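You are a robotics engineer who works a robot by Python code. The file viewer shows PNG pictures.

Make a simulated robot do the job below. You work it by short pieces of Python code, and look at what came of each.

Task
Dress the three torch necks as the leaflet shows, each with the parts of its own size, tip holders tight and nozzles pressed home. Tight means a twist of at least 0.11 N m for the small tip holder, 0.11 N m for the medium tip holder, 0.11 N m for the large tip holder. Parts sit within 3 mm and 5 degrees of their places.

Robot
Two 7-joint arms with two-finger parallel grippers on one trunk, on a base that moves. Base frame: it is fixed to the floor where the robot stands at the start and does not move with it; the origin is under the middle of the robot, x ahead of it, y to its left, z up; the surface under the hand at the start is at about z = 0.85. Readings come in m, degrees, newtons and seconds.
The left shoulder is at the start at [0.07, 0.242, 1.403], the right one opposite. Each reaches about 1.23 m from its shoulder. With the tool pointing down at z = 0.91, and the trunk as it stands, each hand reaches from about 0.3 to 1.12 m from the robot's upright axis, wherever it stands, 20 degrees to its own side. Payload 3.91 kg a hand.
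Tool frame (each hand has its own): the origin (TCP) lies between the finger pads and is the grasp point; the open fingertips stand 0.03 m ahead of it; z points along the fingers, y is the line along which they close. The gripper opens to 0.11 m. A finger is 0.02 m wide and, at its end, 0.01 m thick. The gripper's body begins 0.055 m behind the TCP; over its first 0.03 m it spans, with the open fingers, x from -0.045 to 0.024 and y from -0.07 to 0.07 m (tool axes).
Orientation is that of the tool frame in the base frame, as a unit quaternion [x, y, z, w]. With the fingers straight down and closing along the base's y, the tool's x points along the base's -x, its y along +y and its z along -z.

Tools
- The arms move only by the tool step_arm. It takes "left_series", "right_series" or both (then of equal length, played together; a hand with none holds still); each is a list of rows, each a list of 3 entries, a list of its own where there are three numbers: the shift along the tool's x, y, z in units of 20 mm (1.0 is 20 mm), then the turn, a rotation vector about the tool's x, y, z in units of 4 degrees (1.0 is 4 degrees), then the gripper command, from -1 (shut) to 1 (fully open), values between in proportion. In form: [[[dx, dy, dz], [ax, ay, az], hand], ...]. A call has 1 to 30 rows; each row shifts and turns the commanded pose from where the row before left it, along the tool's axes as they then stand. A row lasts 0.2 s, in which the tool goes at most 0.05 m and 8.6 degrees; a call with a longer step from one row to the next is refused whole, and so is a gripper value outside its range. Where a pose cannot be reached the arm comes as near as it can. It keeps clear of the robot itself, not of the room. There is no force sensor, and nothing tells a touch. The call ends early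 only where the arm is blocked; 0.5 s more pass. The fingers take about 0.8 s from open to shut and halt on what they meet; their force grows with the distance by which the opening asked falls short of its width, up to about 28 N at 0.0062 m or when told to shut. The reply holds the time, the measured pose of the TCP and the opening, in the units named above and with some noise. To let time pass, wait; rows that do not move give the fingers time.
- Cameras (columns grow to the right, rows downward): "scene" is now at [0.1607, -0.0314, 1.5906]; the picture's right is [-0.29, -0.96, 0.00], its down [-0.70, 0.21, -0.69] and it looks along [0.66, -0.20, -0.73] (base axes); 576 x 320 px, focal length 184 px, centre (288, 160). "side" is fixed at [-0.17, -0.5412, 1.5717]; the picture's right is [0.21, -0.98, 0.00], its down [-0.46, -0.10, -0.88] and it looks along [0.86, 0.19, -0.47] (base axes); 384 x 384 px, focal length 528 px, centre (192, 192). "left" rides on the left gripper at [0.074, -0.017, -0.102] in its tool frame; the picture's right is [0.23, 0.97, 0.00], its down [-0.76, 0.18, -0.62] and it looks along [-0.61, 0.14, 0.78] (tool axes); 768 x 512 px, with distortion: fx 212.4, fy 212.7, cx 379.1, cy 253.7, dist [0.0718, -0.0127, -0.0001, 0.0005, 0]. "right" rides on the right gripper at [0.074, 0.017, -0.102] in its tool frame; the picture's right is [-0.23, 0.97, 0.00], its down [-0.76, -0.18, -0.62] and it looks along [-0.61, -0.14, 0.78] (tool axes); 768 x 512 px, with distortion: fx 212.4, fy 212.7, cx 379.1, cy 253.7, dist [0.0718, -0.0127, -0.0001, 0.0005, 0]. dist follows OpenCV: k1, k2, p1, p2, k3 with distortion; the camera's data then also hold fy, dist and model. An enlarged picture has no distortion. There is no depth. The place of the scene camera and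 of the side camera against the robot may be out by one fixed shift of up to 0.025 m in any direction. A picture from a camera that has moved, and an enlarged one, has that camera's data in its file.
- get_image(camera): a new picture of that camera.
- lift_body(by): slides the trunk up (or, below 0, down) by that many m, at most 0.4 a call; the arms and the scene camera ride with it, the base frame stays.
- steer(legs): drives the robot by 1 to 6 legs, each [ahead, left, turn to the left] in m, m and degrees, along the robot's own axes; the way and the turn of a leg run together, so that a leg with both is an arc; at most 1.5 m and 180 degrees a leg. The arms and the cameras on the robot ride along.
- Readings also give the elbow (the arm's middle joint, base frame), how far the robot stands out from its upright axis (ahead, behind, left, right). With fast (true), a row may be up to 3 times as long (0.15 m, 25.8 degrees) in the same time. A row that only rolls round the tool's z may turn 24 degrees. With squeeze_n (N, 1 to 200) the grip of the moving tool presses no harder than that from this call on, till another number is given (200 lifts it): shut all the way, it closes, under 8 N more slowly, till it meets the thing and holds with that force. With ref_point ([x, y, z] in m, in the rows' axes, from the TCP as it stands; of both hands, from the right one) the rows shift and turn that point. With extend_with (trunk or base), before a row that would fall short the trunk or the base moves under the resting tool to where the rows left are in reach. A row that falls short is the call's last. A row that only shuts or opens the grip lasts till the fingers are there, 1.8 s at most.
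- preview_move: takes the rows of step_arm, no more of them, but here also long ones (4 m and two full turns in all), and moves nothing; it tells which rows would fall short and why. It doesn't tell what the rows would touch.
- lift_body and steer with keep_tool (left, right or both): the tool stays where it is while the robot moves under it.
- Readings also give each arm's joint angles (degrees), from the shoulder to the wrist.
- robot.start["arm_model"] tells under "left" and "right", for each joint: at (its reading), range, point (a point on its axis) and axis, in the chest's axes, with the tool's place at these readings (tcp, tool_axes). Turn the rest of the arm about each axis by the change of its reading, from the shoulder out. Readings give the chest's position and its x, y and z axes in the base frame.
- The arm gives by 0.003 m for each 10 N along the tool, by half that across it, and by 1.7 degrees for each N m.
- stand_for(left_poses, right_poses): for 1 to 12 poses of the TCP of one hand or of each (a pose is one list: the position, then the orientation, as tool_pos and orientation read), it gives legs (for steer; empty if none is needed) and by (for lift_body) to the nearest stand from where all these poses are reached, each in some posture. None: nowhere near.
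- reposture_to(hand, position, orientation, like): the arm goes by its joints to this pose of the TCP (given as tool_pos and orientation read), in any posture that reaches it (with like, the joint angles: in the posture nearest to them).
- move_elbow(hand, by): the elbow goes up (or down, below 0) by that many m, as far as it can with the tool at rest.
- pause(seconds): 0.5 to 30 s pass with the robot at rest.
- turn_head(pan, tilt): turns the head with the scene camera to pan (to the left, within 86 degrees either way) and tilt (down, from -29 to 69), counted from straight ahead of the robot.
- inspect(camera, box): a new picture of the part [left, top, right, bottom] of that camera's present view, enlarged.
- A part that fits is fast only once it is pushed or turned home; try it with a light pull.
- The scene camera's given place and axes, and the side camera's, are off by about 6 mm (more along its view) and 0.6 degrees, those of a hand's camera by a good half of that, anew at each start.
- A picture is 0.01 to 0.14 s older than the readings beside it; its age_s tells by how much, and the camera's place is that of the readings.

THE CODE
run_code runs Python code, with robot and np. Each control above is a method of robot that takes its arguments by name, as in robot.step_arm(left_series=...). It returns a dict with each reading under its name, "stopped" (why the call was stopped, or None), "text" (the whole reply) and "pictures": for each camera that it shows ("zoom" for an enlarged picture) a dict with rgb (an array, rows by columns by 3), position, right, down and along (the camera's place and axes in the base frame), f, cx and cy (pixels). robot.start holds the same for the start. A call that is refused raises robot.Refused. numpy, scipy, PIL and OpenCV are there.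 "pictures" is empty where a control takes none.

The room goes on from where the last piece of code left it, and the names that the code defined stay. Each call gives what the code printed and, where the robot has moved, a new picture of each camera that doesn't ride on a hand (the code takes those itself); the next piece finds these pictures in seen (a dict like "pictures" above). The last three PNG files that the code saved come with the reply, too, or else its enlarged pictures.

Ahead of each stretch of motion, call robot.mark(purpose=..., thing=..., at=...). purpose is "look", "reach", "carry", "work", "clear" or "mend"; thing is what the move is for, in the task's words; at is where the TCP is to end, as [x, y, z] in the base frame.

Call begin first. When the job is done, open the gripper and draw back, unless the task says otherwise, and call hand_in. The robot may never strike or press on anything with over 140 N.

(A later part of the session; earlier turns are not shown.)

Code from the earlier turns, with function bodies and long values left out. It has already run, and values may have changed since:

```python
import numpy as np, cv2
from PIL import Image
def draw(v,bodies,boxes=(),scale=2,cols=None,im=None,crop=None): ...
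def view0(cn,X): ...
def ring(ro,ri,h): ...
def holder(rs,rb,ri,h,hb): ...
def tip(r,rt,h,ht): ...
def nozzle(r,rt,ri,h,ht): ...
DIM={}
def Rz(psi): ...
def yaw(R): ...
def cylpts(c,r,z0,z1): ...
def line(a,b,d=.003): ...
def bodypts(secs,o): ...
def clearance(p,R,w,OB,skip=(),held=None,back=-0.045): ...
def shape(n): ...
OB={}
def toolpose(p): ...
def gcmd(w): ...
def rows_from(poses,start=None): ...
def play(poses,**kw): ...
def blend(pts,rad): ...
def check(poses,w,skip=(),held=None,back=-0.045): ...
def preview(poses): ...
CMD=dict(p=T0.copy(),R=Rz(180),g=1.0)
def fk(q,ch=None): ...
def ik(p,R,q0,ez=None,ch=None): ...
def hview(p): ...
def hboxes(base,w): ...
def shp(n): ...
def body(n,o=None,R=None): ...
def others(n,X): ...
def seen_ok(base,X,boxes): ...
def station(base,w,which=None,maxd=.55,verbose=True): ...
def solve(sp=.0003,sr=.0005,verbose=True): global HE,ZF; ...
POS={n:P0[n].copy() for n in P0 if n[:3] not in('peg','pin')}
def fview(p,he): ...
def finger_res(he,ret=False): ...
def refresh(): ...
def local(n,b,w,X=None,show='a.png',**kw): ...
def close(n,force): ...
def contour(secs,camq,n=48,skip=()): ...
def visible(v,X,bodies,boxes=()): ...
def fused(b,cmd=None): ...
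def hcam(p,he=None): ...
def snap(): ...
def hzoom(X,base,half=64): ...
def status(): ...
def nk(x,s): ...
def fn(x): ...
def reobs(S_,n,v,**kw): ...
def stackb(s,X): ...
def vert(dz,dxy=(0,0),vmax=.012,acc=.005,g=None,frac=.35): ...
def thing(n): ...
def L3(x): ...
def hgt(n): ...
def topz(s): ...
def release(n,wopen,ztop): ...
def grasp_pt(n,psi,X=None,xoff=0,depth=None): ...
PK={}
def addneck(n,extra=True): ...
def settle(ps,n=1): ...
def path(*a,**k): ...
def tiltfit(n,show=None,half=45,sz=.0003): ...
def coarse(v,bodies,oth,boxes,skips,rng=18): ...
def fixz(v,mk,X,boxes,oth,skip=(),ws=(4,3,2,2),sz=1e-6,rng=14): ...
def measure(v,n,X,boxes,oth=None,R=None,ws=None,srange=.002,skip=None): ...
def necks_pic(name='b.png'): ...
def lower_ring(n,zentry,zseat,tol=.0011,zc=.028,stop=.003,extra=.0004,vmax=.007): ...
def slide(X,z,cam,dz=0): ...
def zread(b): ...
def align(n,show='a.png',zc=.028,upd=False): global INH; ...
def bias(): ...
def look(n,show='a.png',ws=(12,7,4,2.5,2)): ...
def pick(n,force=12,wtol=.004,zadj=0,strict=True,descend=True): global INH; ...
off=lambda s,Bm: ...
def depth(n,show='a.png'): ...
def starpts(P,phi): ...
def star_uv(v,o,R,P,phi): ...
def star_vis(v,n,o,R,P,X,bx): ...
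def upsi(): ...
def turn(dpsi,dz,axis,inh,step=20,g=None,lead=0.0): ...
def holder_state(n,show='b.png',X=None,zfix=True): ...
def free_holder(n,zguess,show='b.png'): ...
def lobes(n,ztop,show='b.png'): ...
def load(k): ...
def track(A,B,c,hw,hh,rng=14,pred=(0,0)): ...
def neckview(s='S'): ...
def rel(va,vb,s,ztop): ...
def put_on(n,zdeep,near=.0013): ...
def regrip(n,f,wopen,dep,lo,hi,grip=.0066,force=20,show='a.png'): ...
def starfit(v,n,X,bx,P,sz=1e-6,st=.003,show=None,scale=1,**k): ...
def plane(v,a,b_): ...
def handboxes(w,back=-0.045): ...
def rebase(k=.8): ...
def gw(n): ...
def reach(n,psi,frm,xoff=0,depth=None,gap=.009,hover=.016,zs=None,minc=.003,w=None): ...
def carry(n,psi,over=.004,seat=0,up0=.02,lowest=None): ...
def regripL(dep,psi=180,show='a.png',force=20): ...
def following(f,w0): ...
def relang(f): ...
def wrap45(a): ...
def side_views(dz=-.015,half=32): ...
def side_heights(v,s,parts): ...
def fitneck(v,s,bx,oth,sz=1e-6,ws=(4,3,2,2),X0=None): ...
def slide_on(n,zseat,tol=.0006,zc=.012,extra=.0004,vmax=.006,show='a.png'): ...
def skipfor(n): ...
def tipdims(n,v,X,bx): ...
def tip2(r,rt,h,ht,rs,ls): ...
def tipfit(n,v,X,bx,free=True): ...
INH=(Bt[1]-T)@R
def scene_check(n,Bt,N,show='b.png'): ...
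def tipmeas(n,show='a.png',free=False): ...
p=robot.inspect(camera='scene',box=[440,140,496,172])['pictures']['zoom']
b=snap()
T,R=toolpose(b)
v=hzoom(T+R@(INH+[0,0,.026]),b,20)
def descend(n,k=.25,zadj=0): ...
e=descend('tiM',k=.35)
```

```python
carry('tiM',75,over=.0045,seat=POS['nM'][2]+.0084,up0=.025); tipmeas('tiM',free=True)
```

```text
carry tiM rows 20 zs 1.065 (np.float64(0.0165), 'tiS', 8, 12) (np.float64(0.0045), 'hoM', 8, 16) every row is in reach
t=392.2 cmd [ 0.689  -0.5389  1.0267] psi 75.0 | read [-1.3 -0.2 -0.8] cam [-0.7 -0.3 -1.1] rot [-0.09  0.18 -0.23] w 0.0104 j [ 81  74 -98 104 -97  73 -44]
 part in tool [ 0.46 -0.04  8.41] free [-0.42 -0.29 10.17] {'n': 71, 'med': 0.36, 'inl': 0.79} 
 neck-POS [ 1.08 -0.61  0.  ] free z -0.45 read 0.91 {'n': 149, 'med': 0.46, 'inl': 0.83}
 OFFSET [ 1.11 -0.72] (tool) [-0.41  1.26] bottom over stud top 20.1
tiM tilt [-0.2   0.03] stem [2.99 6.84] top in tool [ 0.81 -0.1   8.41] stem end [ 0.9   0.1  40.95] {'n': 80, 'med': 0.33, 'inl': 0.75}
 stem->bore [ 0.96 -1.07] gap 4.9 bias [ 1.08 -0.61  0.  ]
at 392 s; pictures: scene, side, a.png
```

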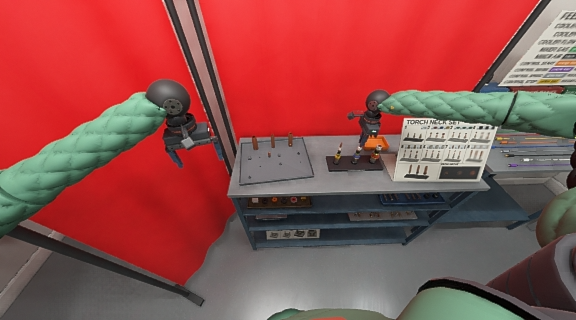

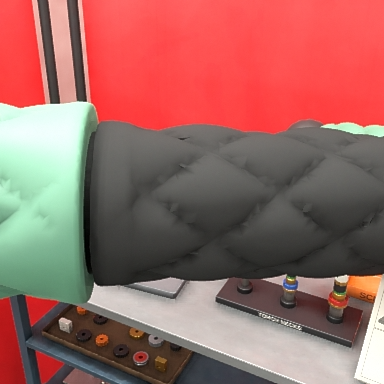

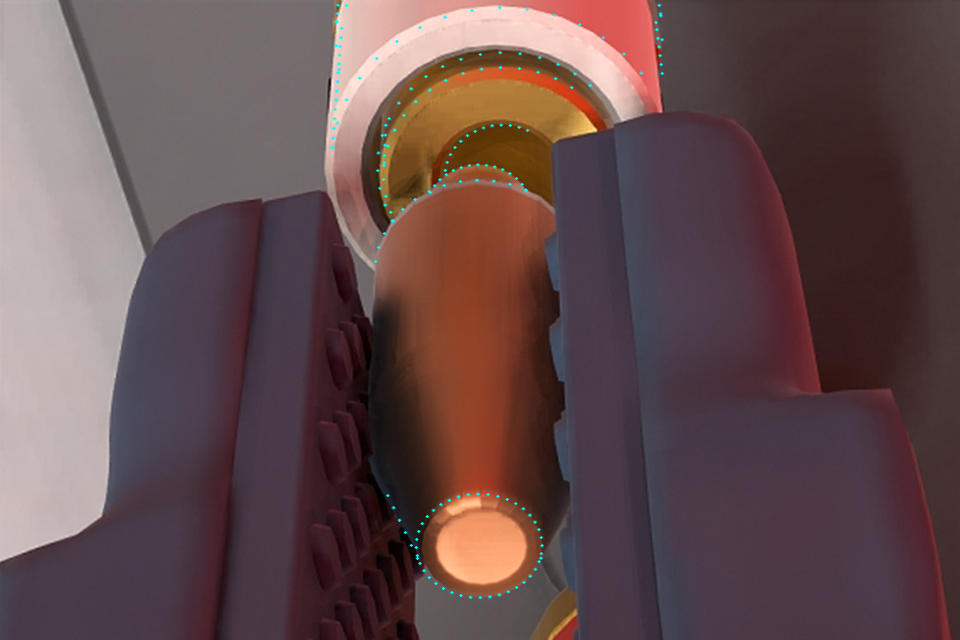

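```python
DIM['tiM'][5]=7.0; INH=np.array([.0006,0,.0086])
play(vert(-.003,(.0008,-.0007),frac=.8)); status(); tipmeas('tiM')
```

```text
t=393.0 cmd [ 0.6898 -0.5396  1.0237] psi 75.0 | read [-0.6  0.1  0.1] cam [-1.3 -0.6  0.7] rot [ 0.14  0.19 -0.26] w 0.0104 j [ 80  74 -98 104 -97  73 -44]
 part in tool [ 0.76 -0.07  8.6 ] free [ 1.03 -0.03  8.1 ] {'n': 83, 'med': 0.5, 'inl': 0.83} 
 neck-POS [ 0.65 -0.55 -0.41] free z -0.47 read -0.41 {'n': 157, 'med': 0.45, 'inl': 0.84}
 OFFSET [-0.17 -0.3 ] (tool) [-0.33 -0.08] bottom over stud top 17.9
tiM tilt [-0.13  0.23] stem [3. 7.] top in tool [ 0.67 -0.15  8.6 ] stem end [ 0.75  0.06 41.3 ] {'n': 78, 'med': 0.54, 'inl': 0.73}
 stem->bore [-0.18 -0.34] gap 1.9 bias [ 0.65 -0.55 -0.41]
at 393 s; pictures: scene, side, a.png
```

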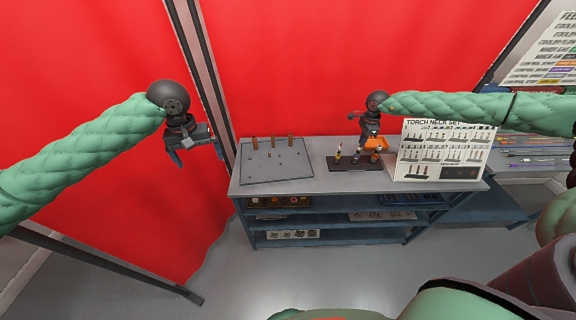

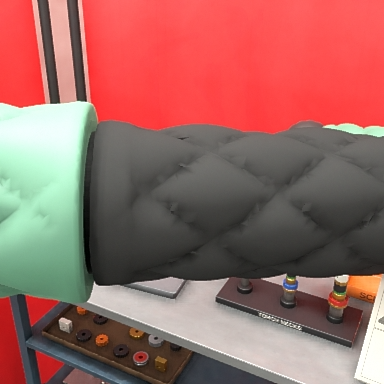

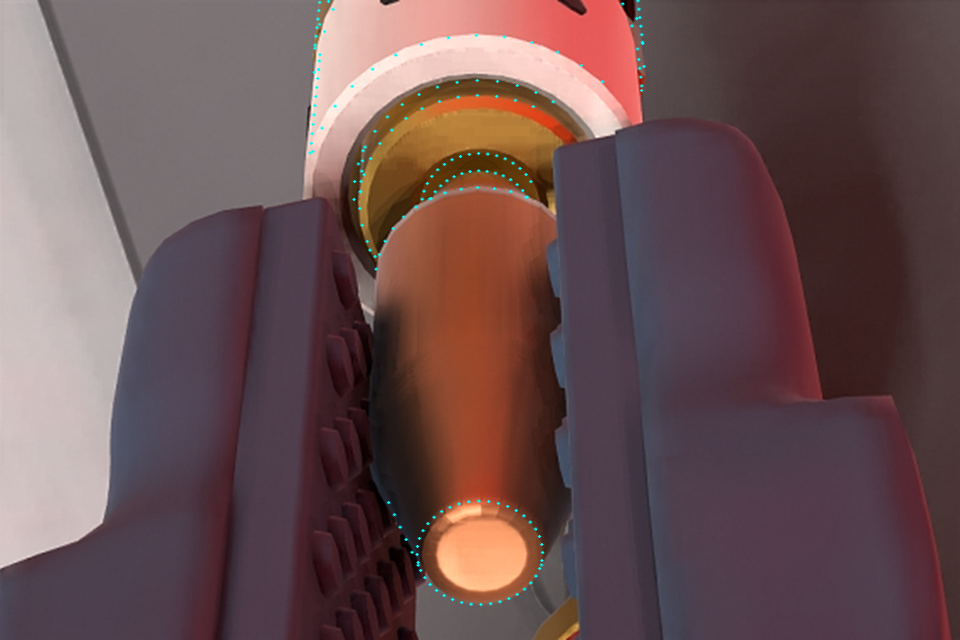

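```python
play(vert(-.0093,(-.0001,-.0002),vmax=.002,acc=.002,frac=.12)); status(); tipmeas('tiM')
```

```text
t=394.5 cmd [ 0.6897 -0.5398  1.0144] psi 75.0 | read [0.3 0.4 2.4] cam [-0.5  0.9  1.3] rot [ 0.34  0.18 -0.3 ] w 0.0104 j [ 80  74 -98 103 -97  72 -44]
 part in tool [ 0.41 -0.04  8.6 ] free [-2.26 -0.6  12.35] {'n': 52, 'med': 0.59, 'inl': 0.63} 
 neck-POS [ 0.64 -0.24 -1.54] free z -1.62 read -1.89 {'n': 126, 'med': 0.43, 'inl': 0.87}
 OFFSET [-0.01  0.53] (tool) [ 0.51 -0.15] bottom over stud top 9.8
tiM tilt [-0.   4.3] stem [3. 7.] top in tool [ 0.28 -0.14  8.6 ] stem end [ 2.57  0.01 41.22] {'n': 65, 'med': 0.53, 'inl': 0.74}
 stem->bore [-0.53 -1.74] gap -6.2 bias [ 0.64 -0.24 -1.54]
at 395 s; pictures: scene, side, a.png
```

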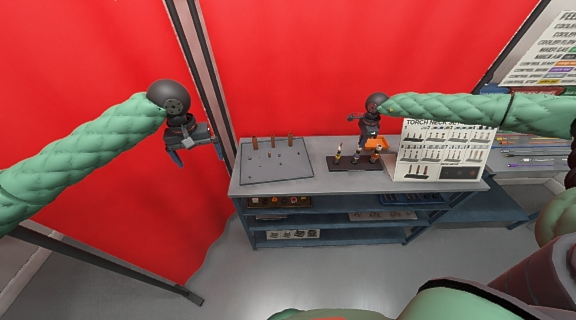

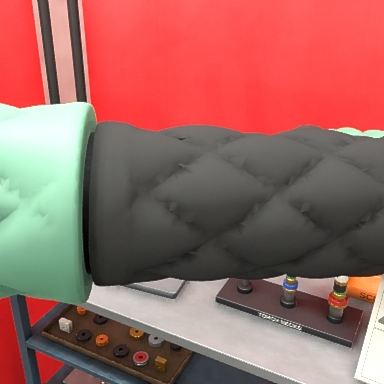

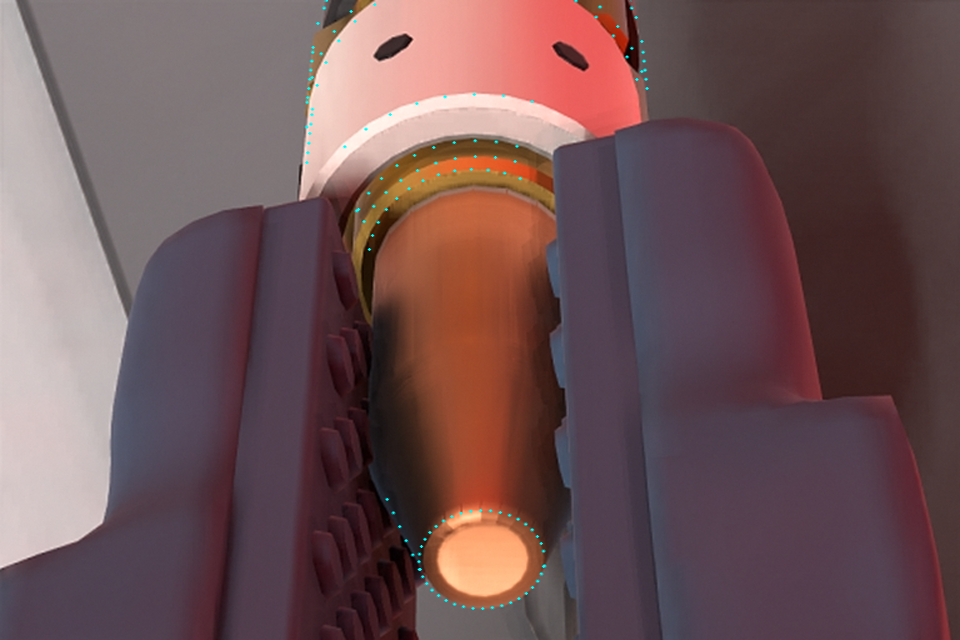

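```python
for psi in (30,45,60,75,90,105,120,135): print(psi,clearance(grasp_pt('tiL',psi),Rz(psi),gw('tiL')+.009,OB,skip=('tiL','sockL')))
release('tiM',gw('tiM')+.009,POS['nM'][2]+.016+.0257)
reach('tiL',68,'M'); necks_pic('b.png')
```

```text
30 (np.float64(0.0143), 'noS', 4)
45 (np.float64(0.0134), 'noS', 4)
60 (np.float64(0.0161), 'noS', 4)
75 (np.float64(0.0144), 'noS', 4)
90 (np.float64(0.0131), 'noS', 4)
105 (np.float64(0.0221), 'noS', 4)
120 (np.float64(0.0225), 'noS', 7)
135 (np.float64(0.0228), 'pegM', 2)
reach tiL rows 17 zs 1.056 0.012 clear (np.float64(0.0131), 'tiM', 2, 0) (np.float64(0.0035), 'tiM', 2, 1) at grasp (np.float64(0.0157), 'noS', 4) every row is in reach
t=400.4 cmd [ 0.8709 -0.1248  0.9346] psi 68.0 | read [-0.3 -0.7 -1.5] cam [-1.6 -0.8 -2.7] rot [-0.2   0.26 -0.09] w 0.0231 j [  76   30  -98   80 -100   73  -16]
  tiL seen-POS [0.96 1.45 1.81] free z 2.17 in tool [ 1.92  0.47 44.18] {'n': 111, 'med': 0.31, 'inl': 0.77}
at 400 s; pictures: scene, side, a.png, b.png
```

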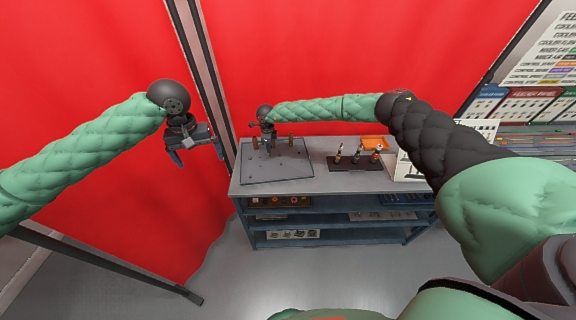

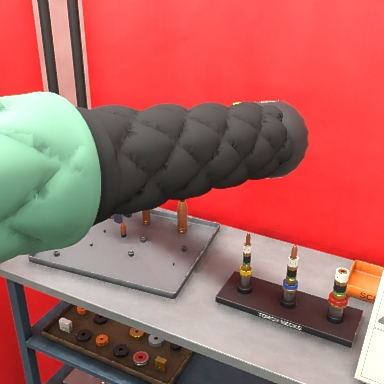

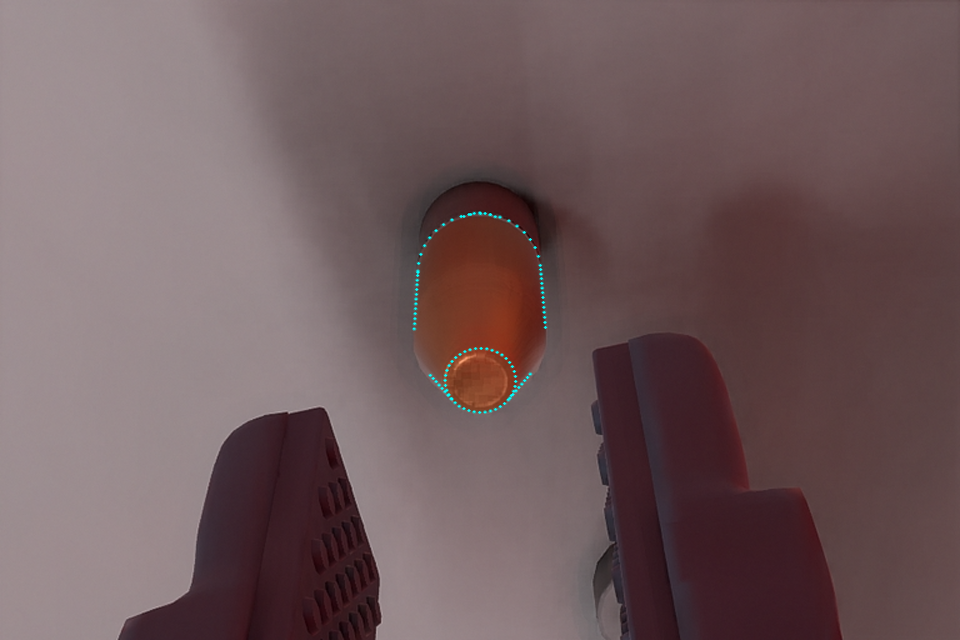

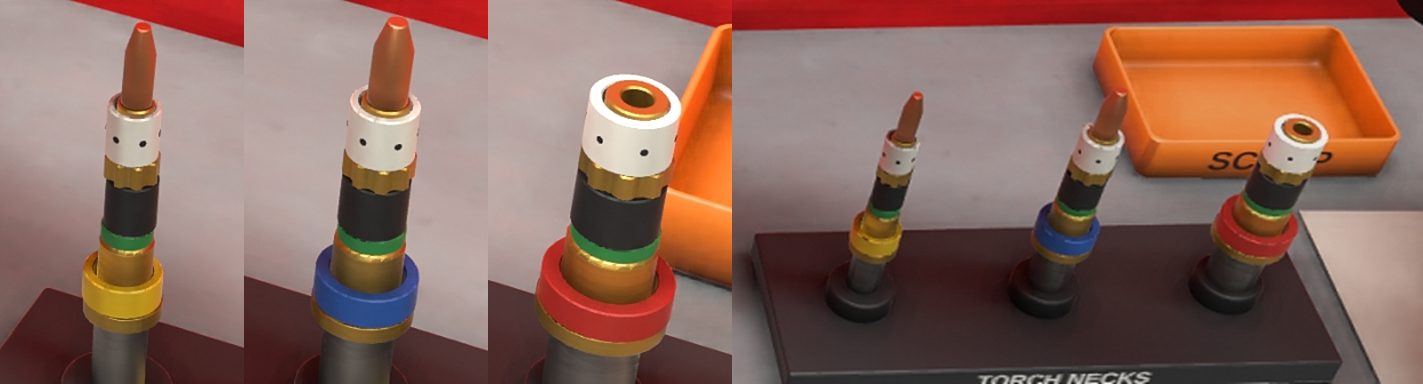

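```python
e=descend('tiL',k=.3)
if abs(e[1])<.0013 and abs(e[0])<.0025 and PK['ok']: pick('tiL',descend=False)
```

```text
t=401.9 cmd [ 0.8716 -0.1238  0.8989] psi 68.0 | read [ 0.4 -1.2 -0.9] cam [-0.2 -0.3 -0.8] rot [-0.16  0.29 -0.06] w 0.0231 j [  74   29  -99   78 -101   71  -16]
  tiL seen-POS [0.14 0.47 0.94] free z 1.36 in tool [ 0.53 -0.01  9.33] {'n': 112, 'med': 0.38, 'inl': 0.79}
t=401.9 cmd [ 0.8716 -0.1238  0.8989] psi 68.0 | read [ 0.4 -1.2 -0.9] cam [-0.2 -0.3 -0.8] rot [-0.16  0.29 -0.06] w 0.0231 j [  74   29  -99   78 -101   71  -16]
  tiL seen-POS [0.14 0.47 0.94] free z 1.36 in tool [ 0.53 -0.01  9.33] {'n': 113, 'med': 0.38, 'inl': 0.8}
closed: w 0.013 expected 0.0138 t 403.4
 in hand [0.53 0.   9.33]
at 403 s; pictures: scene, side, a.png
```

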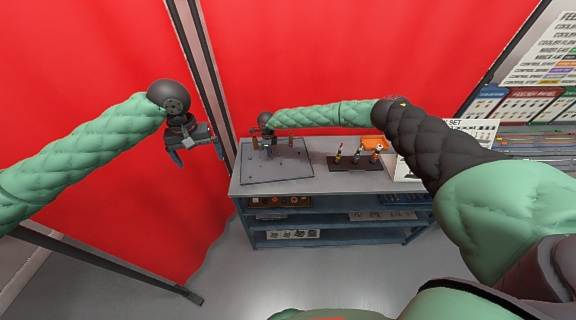

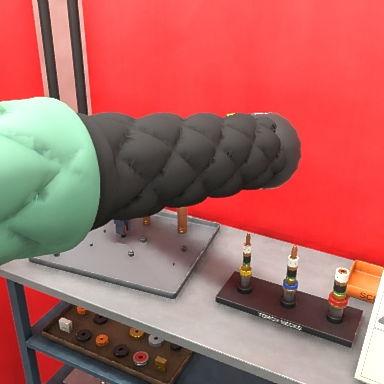

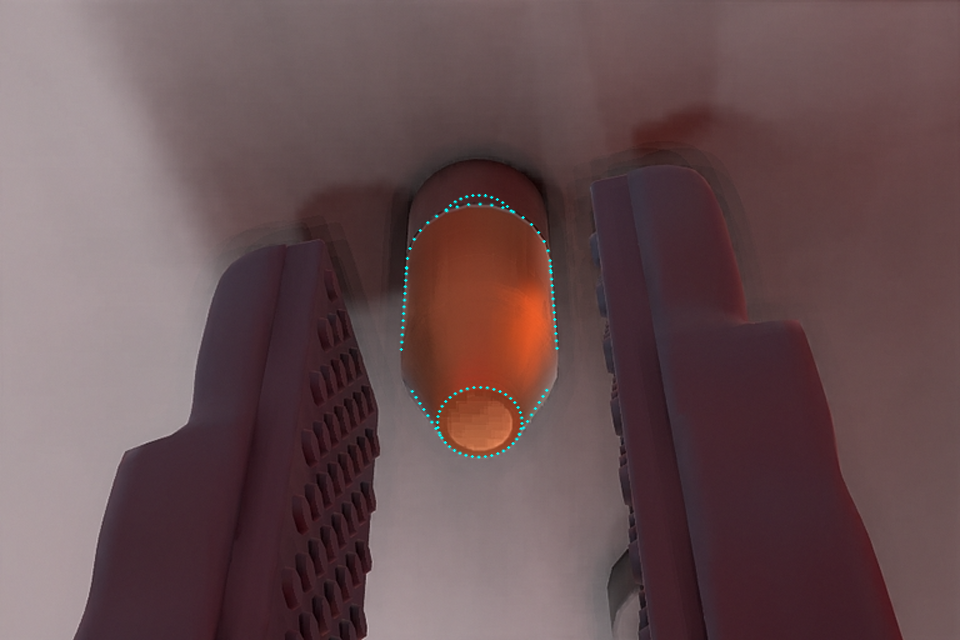

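```python
DIM['tiL'][5]=7.0
carry('tiL',72,over=.0045,seat=POS['nL'][2]+.009,up0=.03); tipmeas('tiL',free=True)
```

```text
carry tiL rows 20 zs 1.065 (np.float64(0.0165), 'tiM', 8, 12) (np.float64(0.0045), 'hoL', 8, 16) every row is in reach
t=408.2 cmd [ 0.6643 -0.631   1.0271] psi 72.0 | read [ 0.9 -1.3 -0.9] cam [ 1.8 -0.9 -0.1] rot [-0.14 -0.09 -0.08] w 0.0128 j [ 79  80 -97 100 -96  73 -50]
 part in tool [-0.12  0.01  9.33] free [-0.12  0.01  9.32] {'n': 87, 'med': 0.39, 'inl': 0.89} 
 neck-POS [-0.9   0.71  0.32] free z 0.31 read 0.45 {'n': 165, 'med': 0.54, 'inl': 0.68}
 OFFSET [-0.71  1.36] (tool) [ 1.07 -1.1 ] bottom over stud top 19.8
tiL tilt [-0.07  0.28] stem [3.95 6.71] top in tool [-0.14  0.04  9.33] stem end [ 0.08  0.01 41.74] {'n': 86, 'med': 0.46, 'inl': 0.77}
 stem->bore [-0.83  1.25] gap 4.1 bias [-0.9   0.71  0.32]
at 408 s; pictures: scene, side, a.png
```

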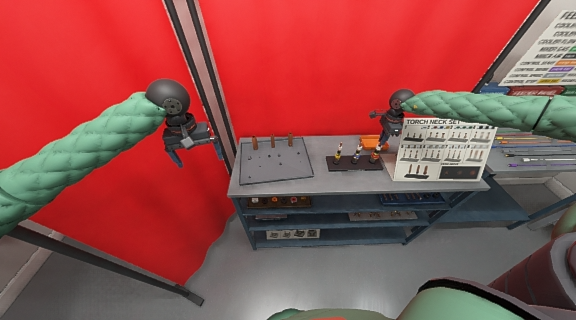

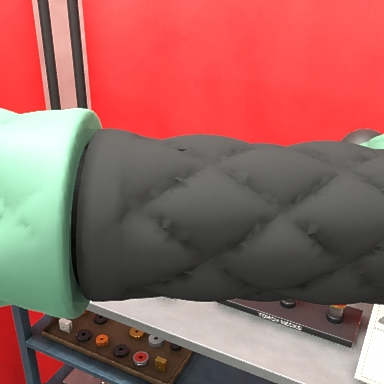

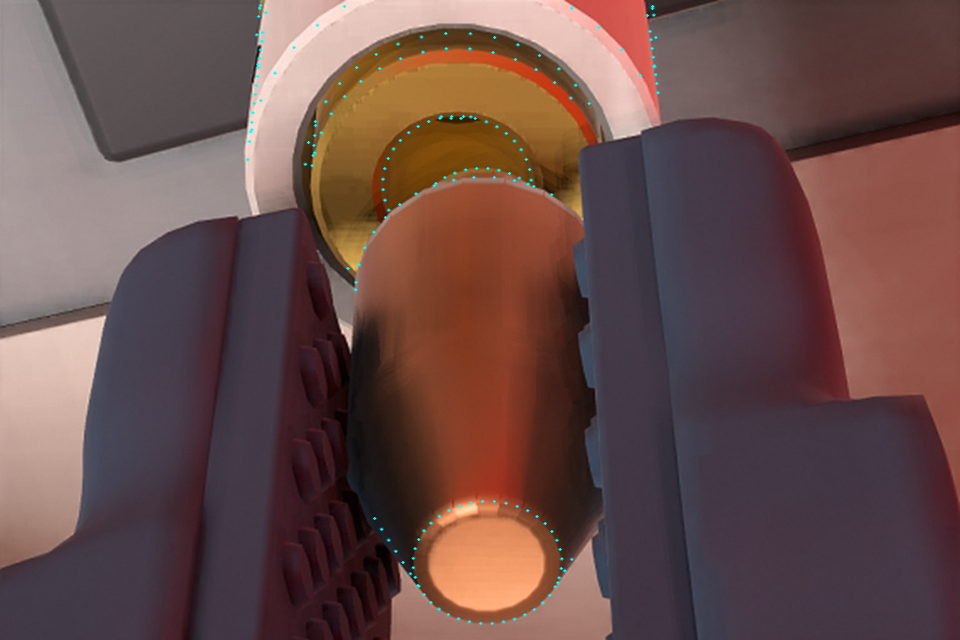

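```python
INH=np.array([-.0001,0,.0093])
play(vert(-.0022,(-.0006,.001),frac=.8)); status(); tipmeas('tiL')
```

```text
t=408.9 cmd [ 0.6637 -0.63    1.0249] psi 72.0 | read [ 1.2 -0.5  0.1] cam [ 1.8 -1.1 -0.7] rot [-0.25 -0.09 -0.07] w 0.0129 j [ 79  80 -97 101 -96  72 -50]
 part in tool [-0.68  0.07  9.3 ] free [-0.67  0.07  9.29] {'n': 70, 'med': 0.49, 'inl': 0.69} 
 neck-POS [-0.77  0.61 -0.25] free z -0.56 read 0.29 {'n': 166, 'med': 0.47, 'inl': 0.68}
 OFFSET [0.12 0.82] (tool) [ 0.82 -0.14] bottom over stud top 18.2
tiL tilt [0.38 1.83] stem [3.95 7.  ] top in tool [-0.72  0.04  9.3 ] stem end [ 0.45 -0.27 41.98] {'n': 86, 'med': 0.79, 'inl': 0.6}
 stem->bore [ 0.04 -0.21] gap 2.2 bias [-0.77  0.61 -0.25]
at 409 s; pictures: scene, side, a.png
```

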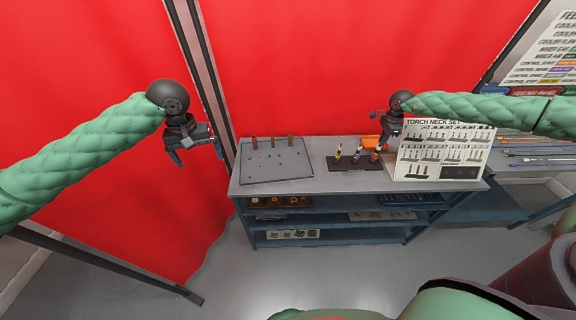

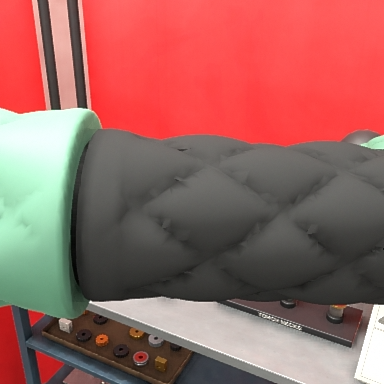

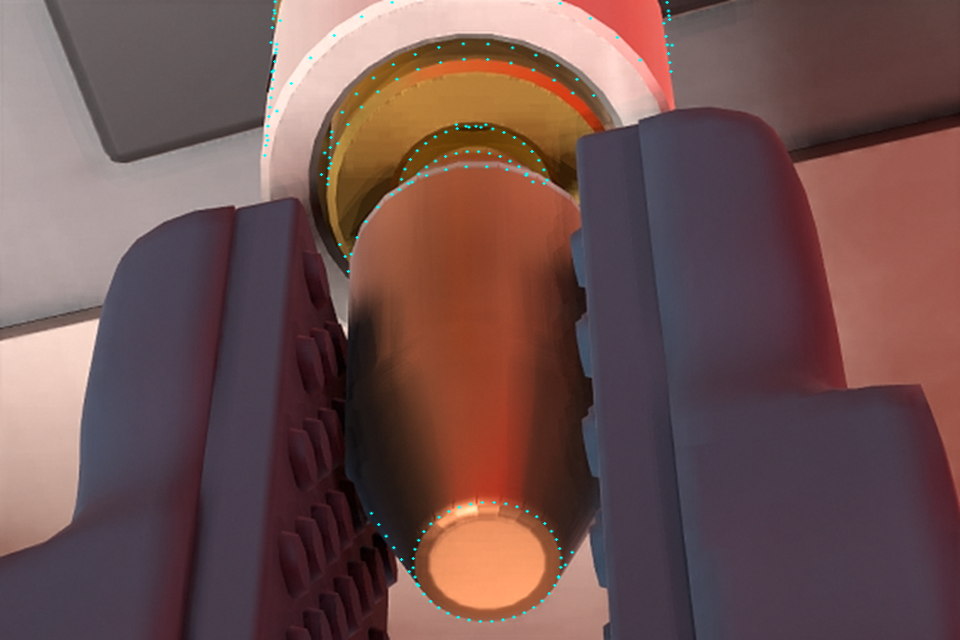

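```python
play(vert(-.009,(.0,.0001),vmax=.002,acc=.002,frac=.12)); status(); tipmeas('tiL')
```

```text
t=410.4 cmd [ 0.6637 -0.6299  1.0159] psi 72.0 | read [ 0.2 -1.7  1.4] cam [ 0.3 -0.4  2. ] rot [-0.15 -0.27 -0.06] w 0.0128 j [ 78  80 -97 100 -96  72 -50]
 part in tool [-0.69 -0.07  9.3 ] free [-1.75 -0.3  10.8 ] {'n': 59, 'med': 0.48, 'inl': 0.73} 
 neck-POS [-0.79  0.19 -0.17] free z 0.58 read -1.74 {'n': 102, 'med': 0.56, 'inl': 0.73}
 OFFSET [0.21 0.25] (tool) [0.3  0.12] bottom over stud top 9.1
tiL tilt [-0.42  2.31] stem [3.95 7.  ] top in tool [-0.73 -0.05  9.3 ] stem end [ 0.62  0.01 41.97] {'n': 73, 'med': 0.59, 'inl': 0.71}
 stem->bore [-0.43 -0.88] gap -6.9 bias [-0.79  0.19 -0.17]
at 410 s; pictures: scene, side, a.png
```

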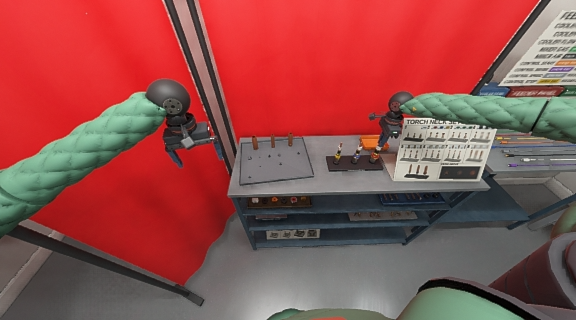

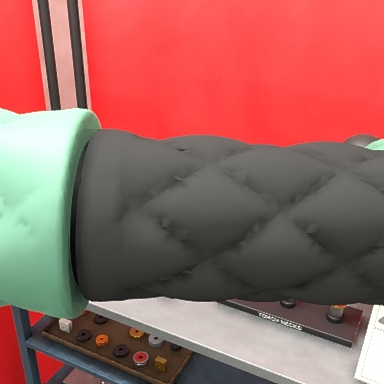

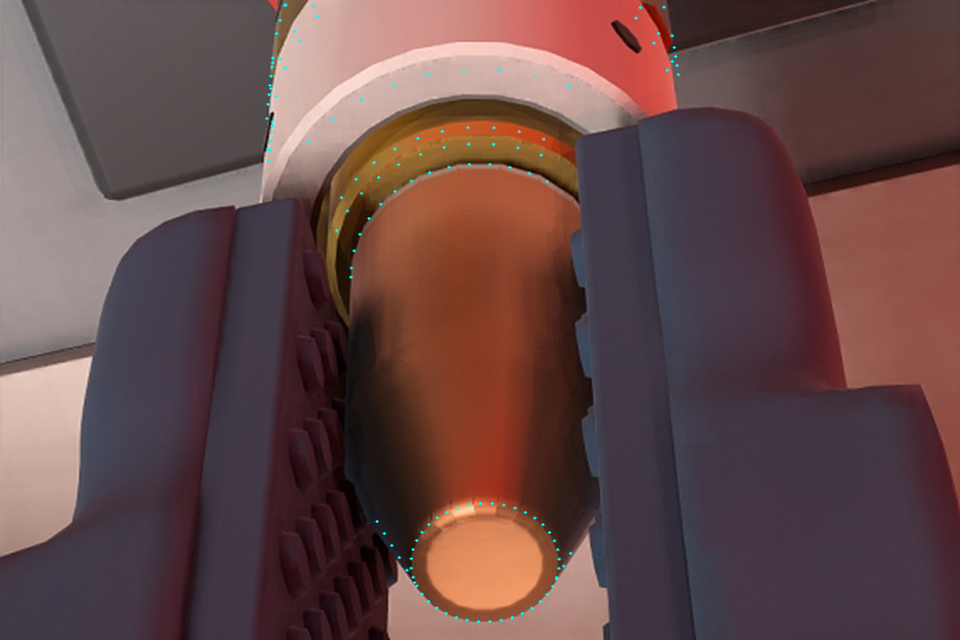

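```python
for n in ('noS','noM','noL'):
    print(n,[(psi,)+clearance(grasp_pt(n,psi),Rz(psi),gw(n)+.012,OB,skip=(n,))[:2] for psi in (60,75,90,105)])
release('tiL',gw('tiL')+.009,POS['nL'][2]+.016+.0257)
reach('noS',78,'L',gap=.012); necks_pic('b.png')
```

```text
noS [(60, np.float64(0.0323), 'wall'), (75, np.float64(0.0327), 'wall'), (90, np.float64(0.0327), 'wall'), (105, np.float64(0.0323), 'wall')]
noM [(60, np.float64(0.0317), 'wall'), (75, np.float64(0.0321), 'wall'), (90, np.float64(0.032), 'wall'), (105, np.float64(0.0317), 'wall')]
noL [(60, np.float64(0.03), 'wall'), (75, np.float64(0.0302), 'wall'), (90, np.float64(0.0302), 'wall'), (105, np.float64(0.03), 'wall')]
reach noS rows 19 zs 1.056 0.012 clear (np.float64(0.015), 'tiL', 2, 0) (np.float64(0.0036), 'tiL', 0, 0) at grasp (np.float64(0.033), 'wall', 0) every row is in reach
t=415.9 cmd [ 0.9412 -0.1624  0.9897] psi 78.0 | read [-1.6 -0.7  0.4] cam [-2.4  0.6 -0.5] rot [-0.    0.   -0.22] w 0.0326 j [ 79  29 -96  71 -96  76 -34]
  noS seen-POS [ 1.57  0.94 -0.12] free z -0.31 in tool [ 1.26  1.33 46.12] {'n': 263, 'med': 0.39, 'inl': 0.75}
at 416 s; pictures: scene, side, a.png, b.png
```

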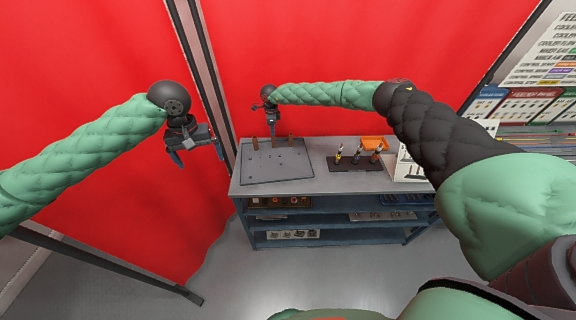

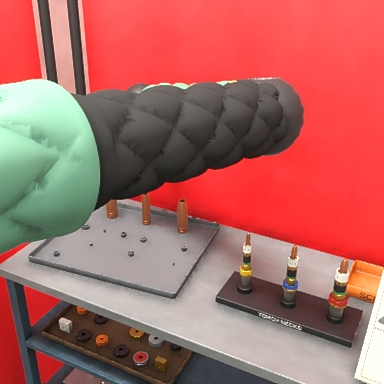

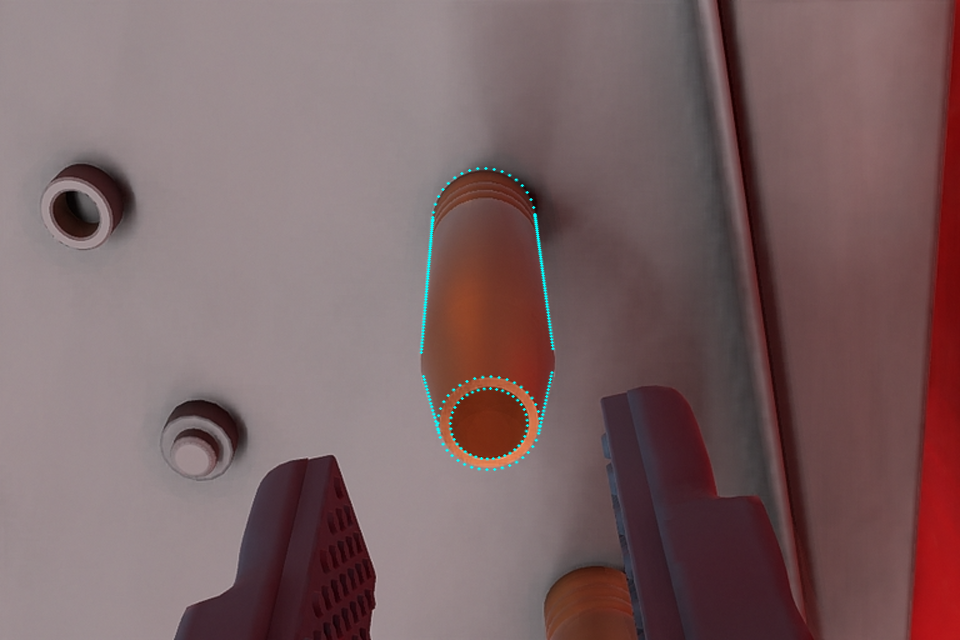

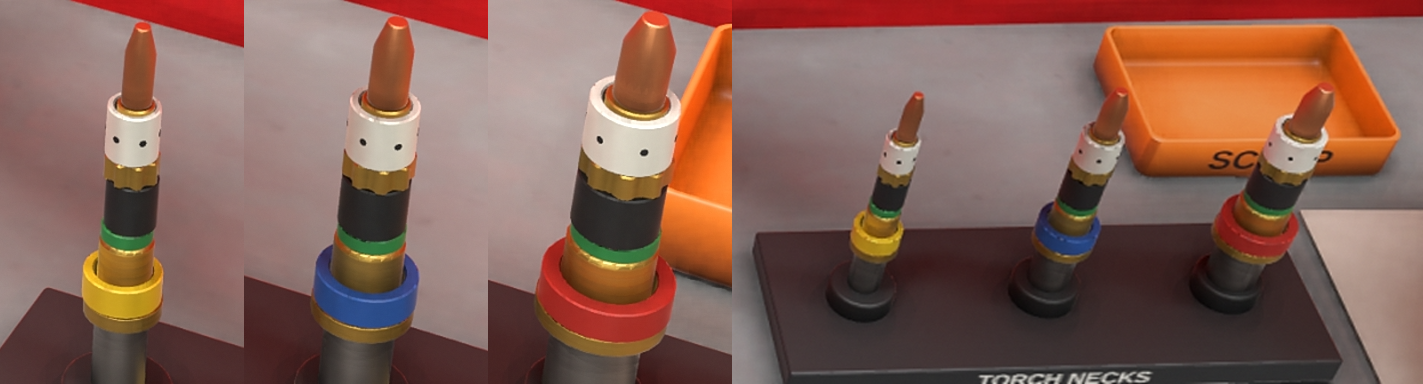

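```python
V=side_views(dz=0,half=36); ims=[]
for s in 'SML':
    im,x=side_heights(V[s],s,['wh'+s,'ti'+s]); ims.append(im)
Image.fromarray(np.hstack(ims)).save('b.png')
e=descend('noS',k=.3)
if abs(e[1])<.0013 and abs(e[0])<.0025 and PK['ok']: pick('noS',force=15,descend=False)
```

```text
S {'whS': np.float64(14.8), 'tiS': np.float64(42.2)} expected {'whS': np.float64(14.5), 'tiS': np.float64(41.7)} {'n': 344, 'med': 0.52, 'inl': 0.8}
M {'whM': np.float64(14.5), 'tiM': np.float64(42.0)} expected {'whM': np.float64(14.5), 'tiM': np.float64(41.7)} {'n': 340, 'med': 0.49, 'inl': 0.84}
L {'whL': np.float64(14.8), 'tiL': np.float64(41.6)} expected {'whL': np.float64(14.5), 'tiL': np.float64(41.7)} {'n': 323, 'med': 0.68, 'inl': 0.72}
t=417.8 cmd [ 0.9423 -0.1617  0.9236] psi 78.0 | read [-0.3 -0.5  0.3] cam [-0.8 -0.7  0.5] rot [ 0.02  0.01 -0.35] w 0.0326 j [ 76  27 -97  67 -97  72 -36]
  noS seen-POS [-0.18  0.89 -0.59] free z -0.98 in tool [  0.84  -0.37 -19.49] {'n': 242, 'med': 0.38, 'inl': 0.74}
t=417.8 cmd [ 0.9423 -0.1617  0.9236] psi 78.0 | read [-0.3 -0.5  0.3] cam [-0.8 -0.7  0.5] rot [ 0.02  0.01 -0.35] w 0.0326 j [ 76  27 -97  67 -97  72 -36]
  noS seen-POS [-0.17  0.9  -0.58] free z -0.96 in tool [  0.85  -0.37 -19.5 ] {'n': 242, 'med': 0.38, 'inl': 0.73}
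closed: w 0.0214 expected 0.0207 t 418.7
 in hand [  0.85   0.   -19.5 ]
at 419 s; pictures: scene, side, b.png, a.png
```

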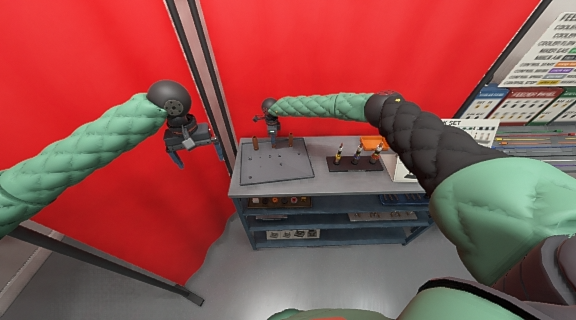

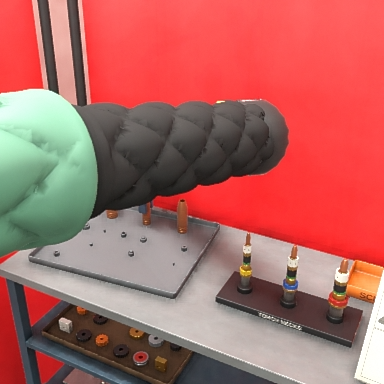

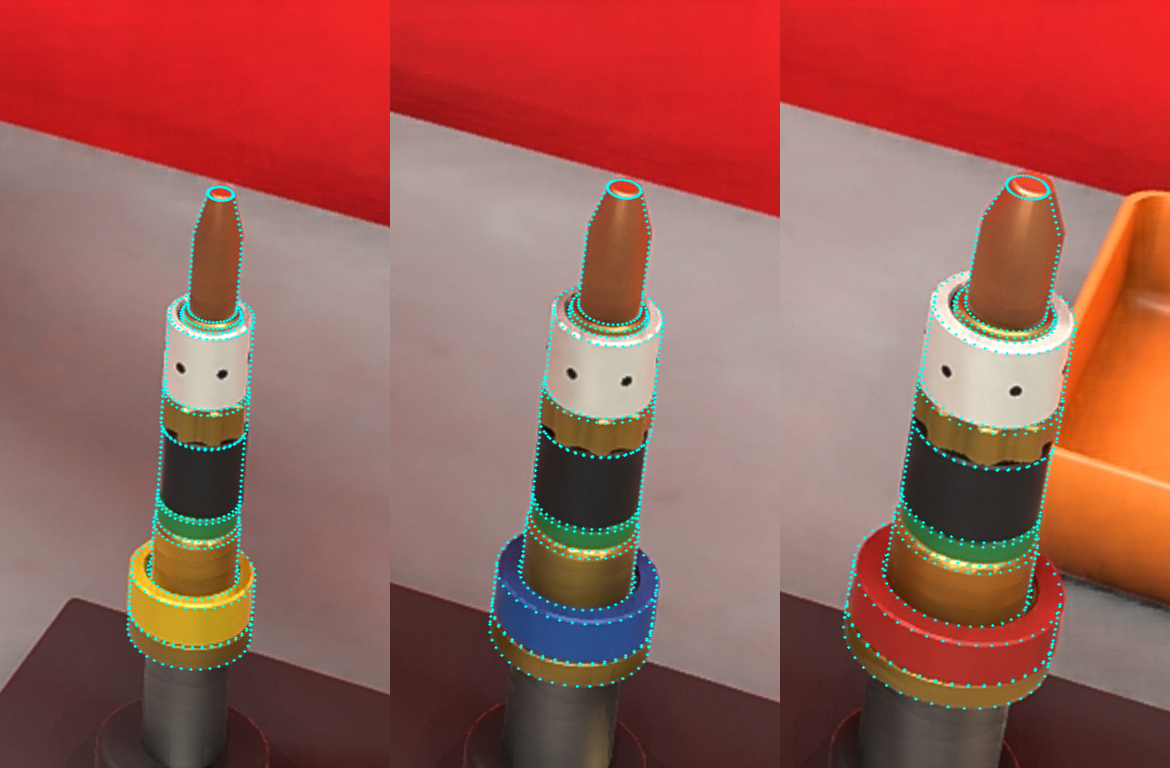

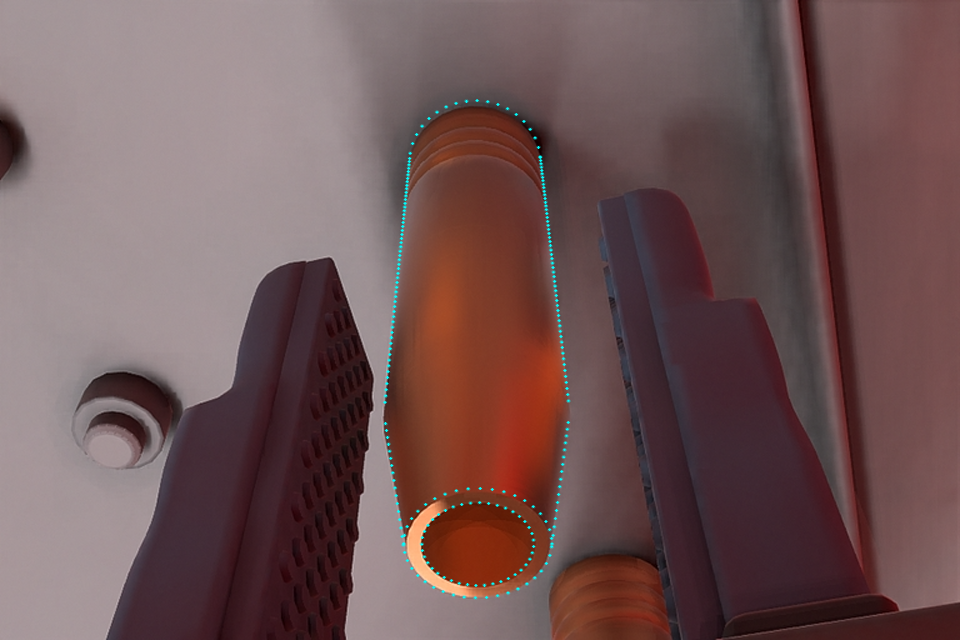

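```python
look('noS',ws=(6,3,2,2)); print(robot.get_image(camera='right')['text'][:400])
```

```text
t=418.7 cmd [ 0.9423 -0.1617  0.9236] psi 78.0 | read [-0.3 -0.7  0.4] cam [-0.4 -0.3 -0.1] rot [-0.08  0.09  0.17] w 0.0214 j [ 76  27 -97  67 -97  72 -36]
  noS seen-POS [ 0.31  0.8  -0.67] free z -1.35 in tool [  0.81   0.12 -19.42] {'n': 195, 'med': 0.49, 'inl': 0.69}
taken
at 419 s; pictures: a.png
```

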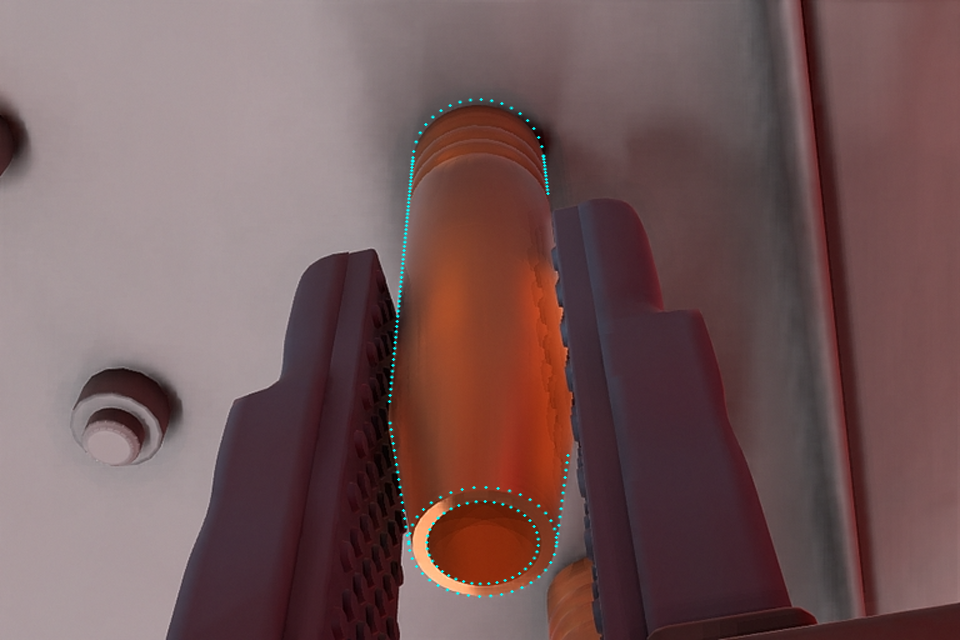

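```python
g=robot.get_image(camera='right'); print({k:v for k,v in g.items() if k!='pictures'})
b=snap(); T,R=toolpose(b); v=hzoom(T+R@[0,0,.012],b,50); Image.fromarray(draw(v,[],hboxes(b,.0214),scale=1.5)).save('a.png')
```

```text
{'stopped': None, 'text': 'taken', 'taken': ''}
at 419 s; pictures: a.png
```

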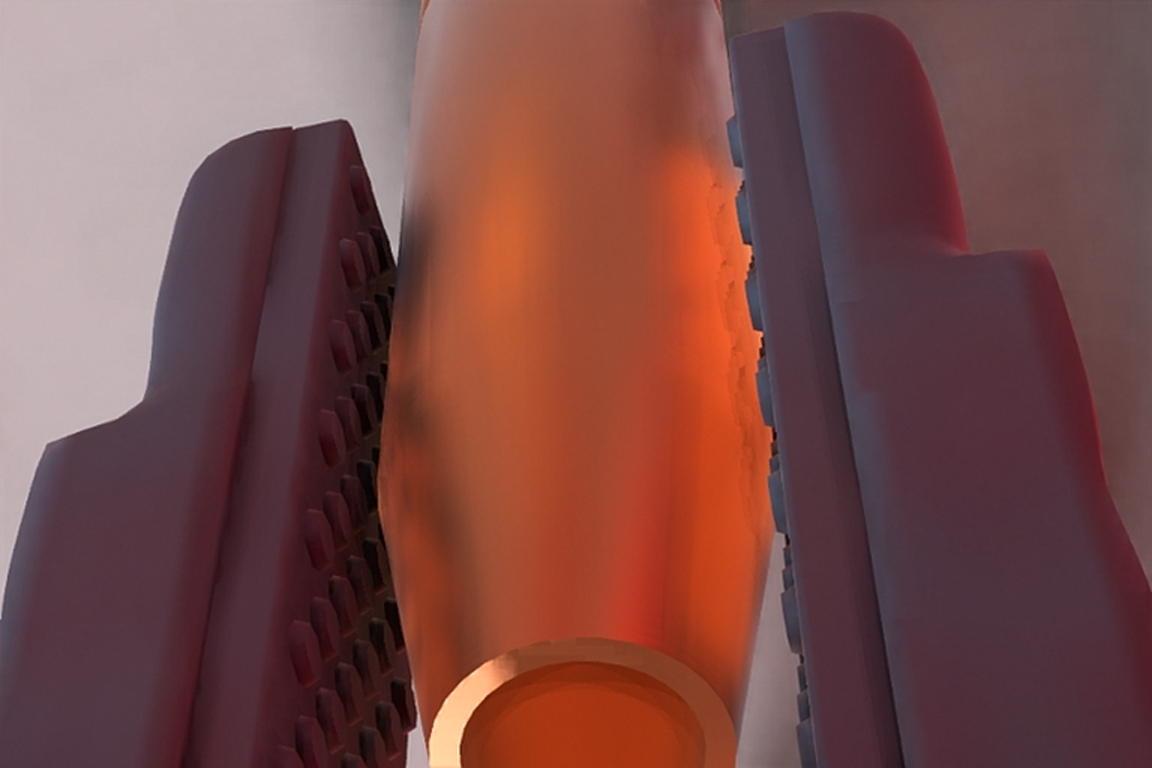

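```python
carry('noS',76,over=.004,seat=POS['nS'][2]-.044,up0=.04); align('noS',zc=.01); tiltfit('noS',show='b.png',half=80)
```

```text
carry noS rows 16 zs 1.094 (np.float64(0.0546), 'curtain', 4, 0) (np.float64(0.004), 'tiS', 8, 11) every row is in reach
t=422.9 cmd [ 0.7135 -0.4476  1.0798] psi 76.0 | read [-0.4 -0.7 -0.6] cam [-0.5 -1.2 -1. ] rot [-0.05  0.12  0.2 ] w 0.0214 j [ 86  68 -99 108 -95  79 -36]
 part in tool [  0.69   0.09 -19.5 ] free [  0.7    0.09 -19.51] {'n': 124, 'med': 0.34, 'inl': 0.75} 
 neck-POS [0.88 1.2  0.87] free z 1.06 read 0.78 {'n': 157, 'med': 0.37, 'inl': 0.73}
 OFFSET [0.79 1.35] (tool) [1.5  0.45] bottom over stud top 44.8
 tilt about tool x,y [ 0.2 -0.8] top shift [ 0.68  0.22 -0.47] bottom shift [-0.6  -0.14 -0.48] {'n': 170, 'med': 0.37, 'inl': 0.88}
at 423 s; pictures: scene, side, a.png, b.png
```

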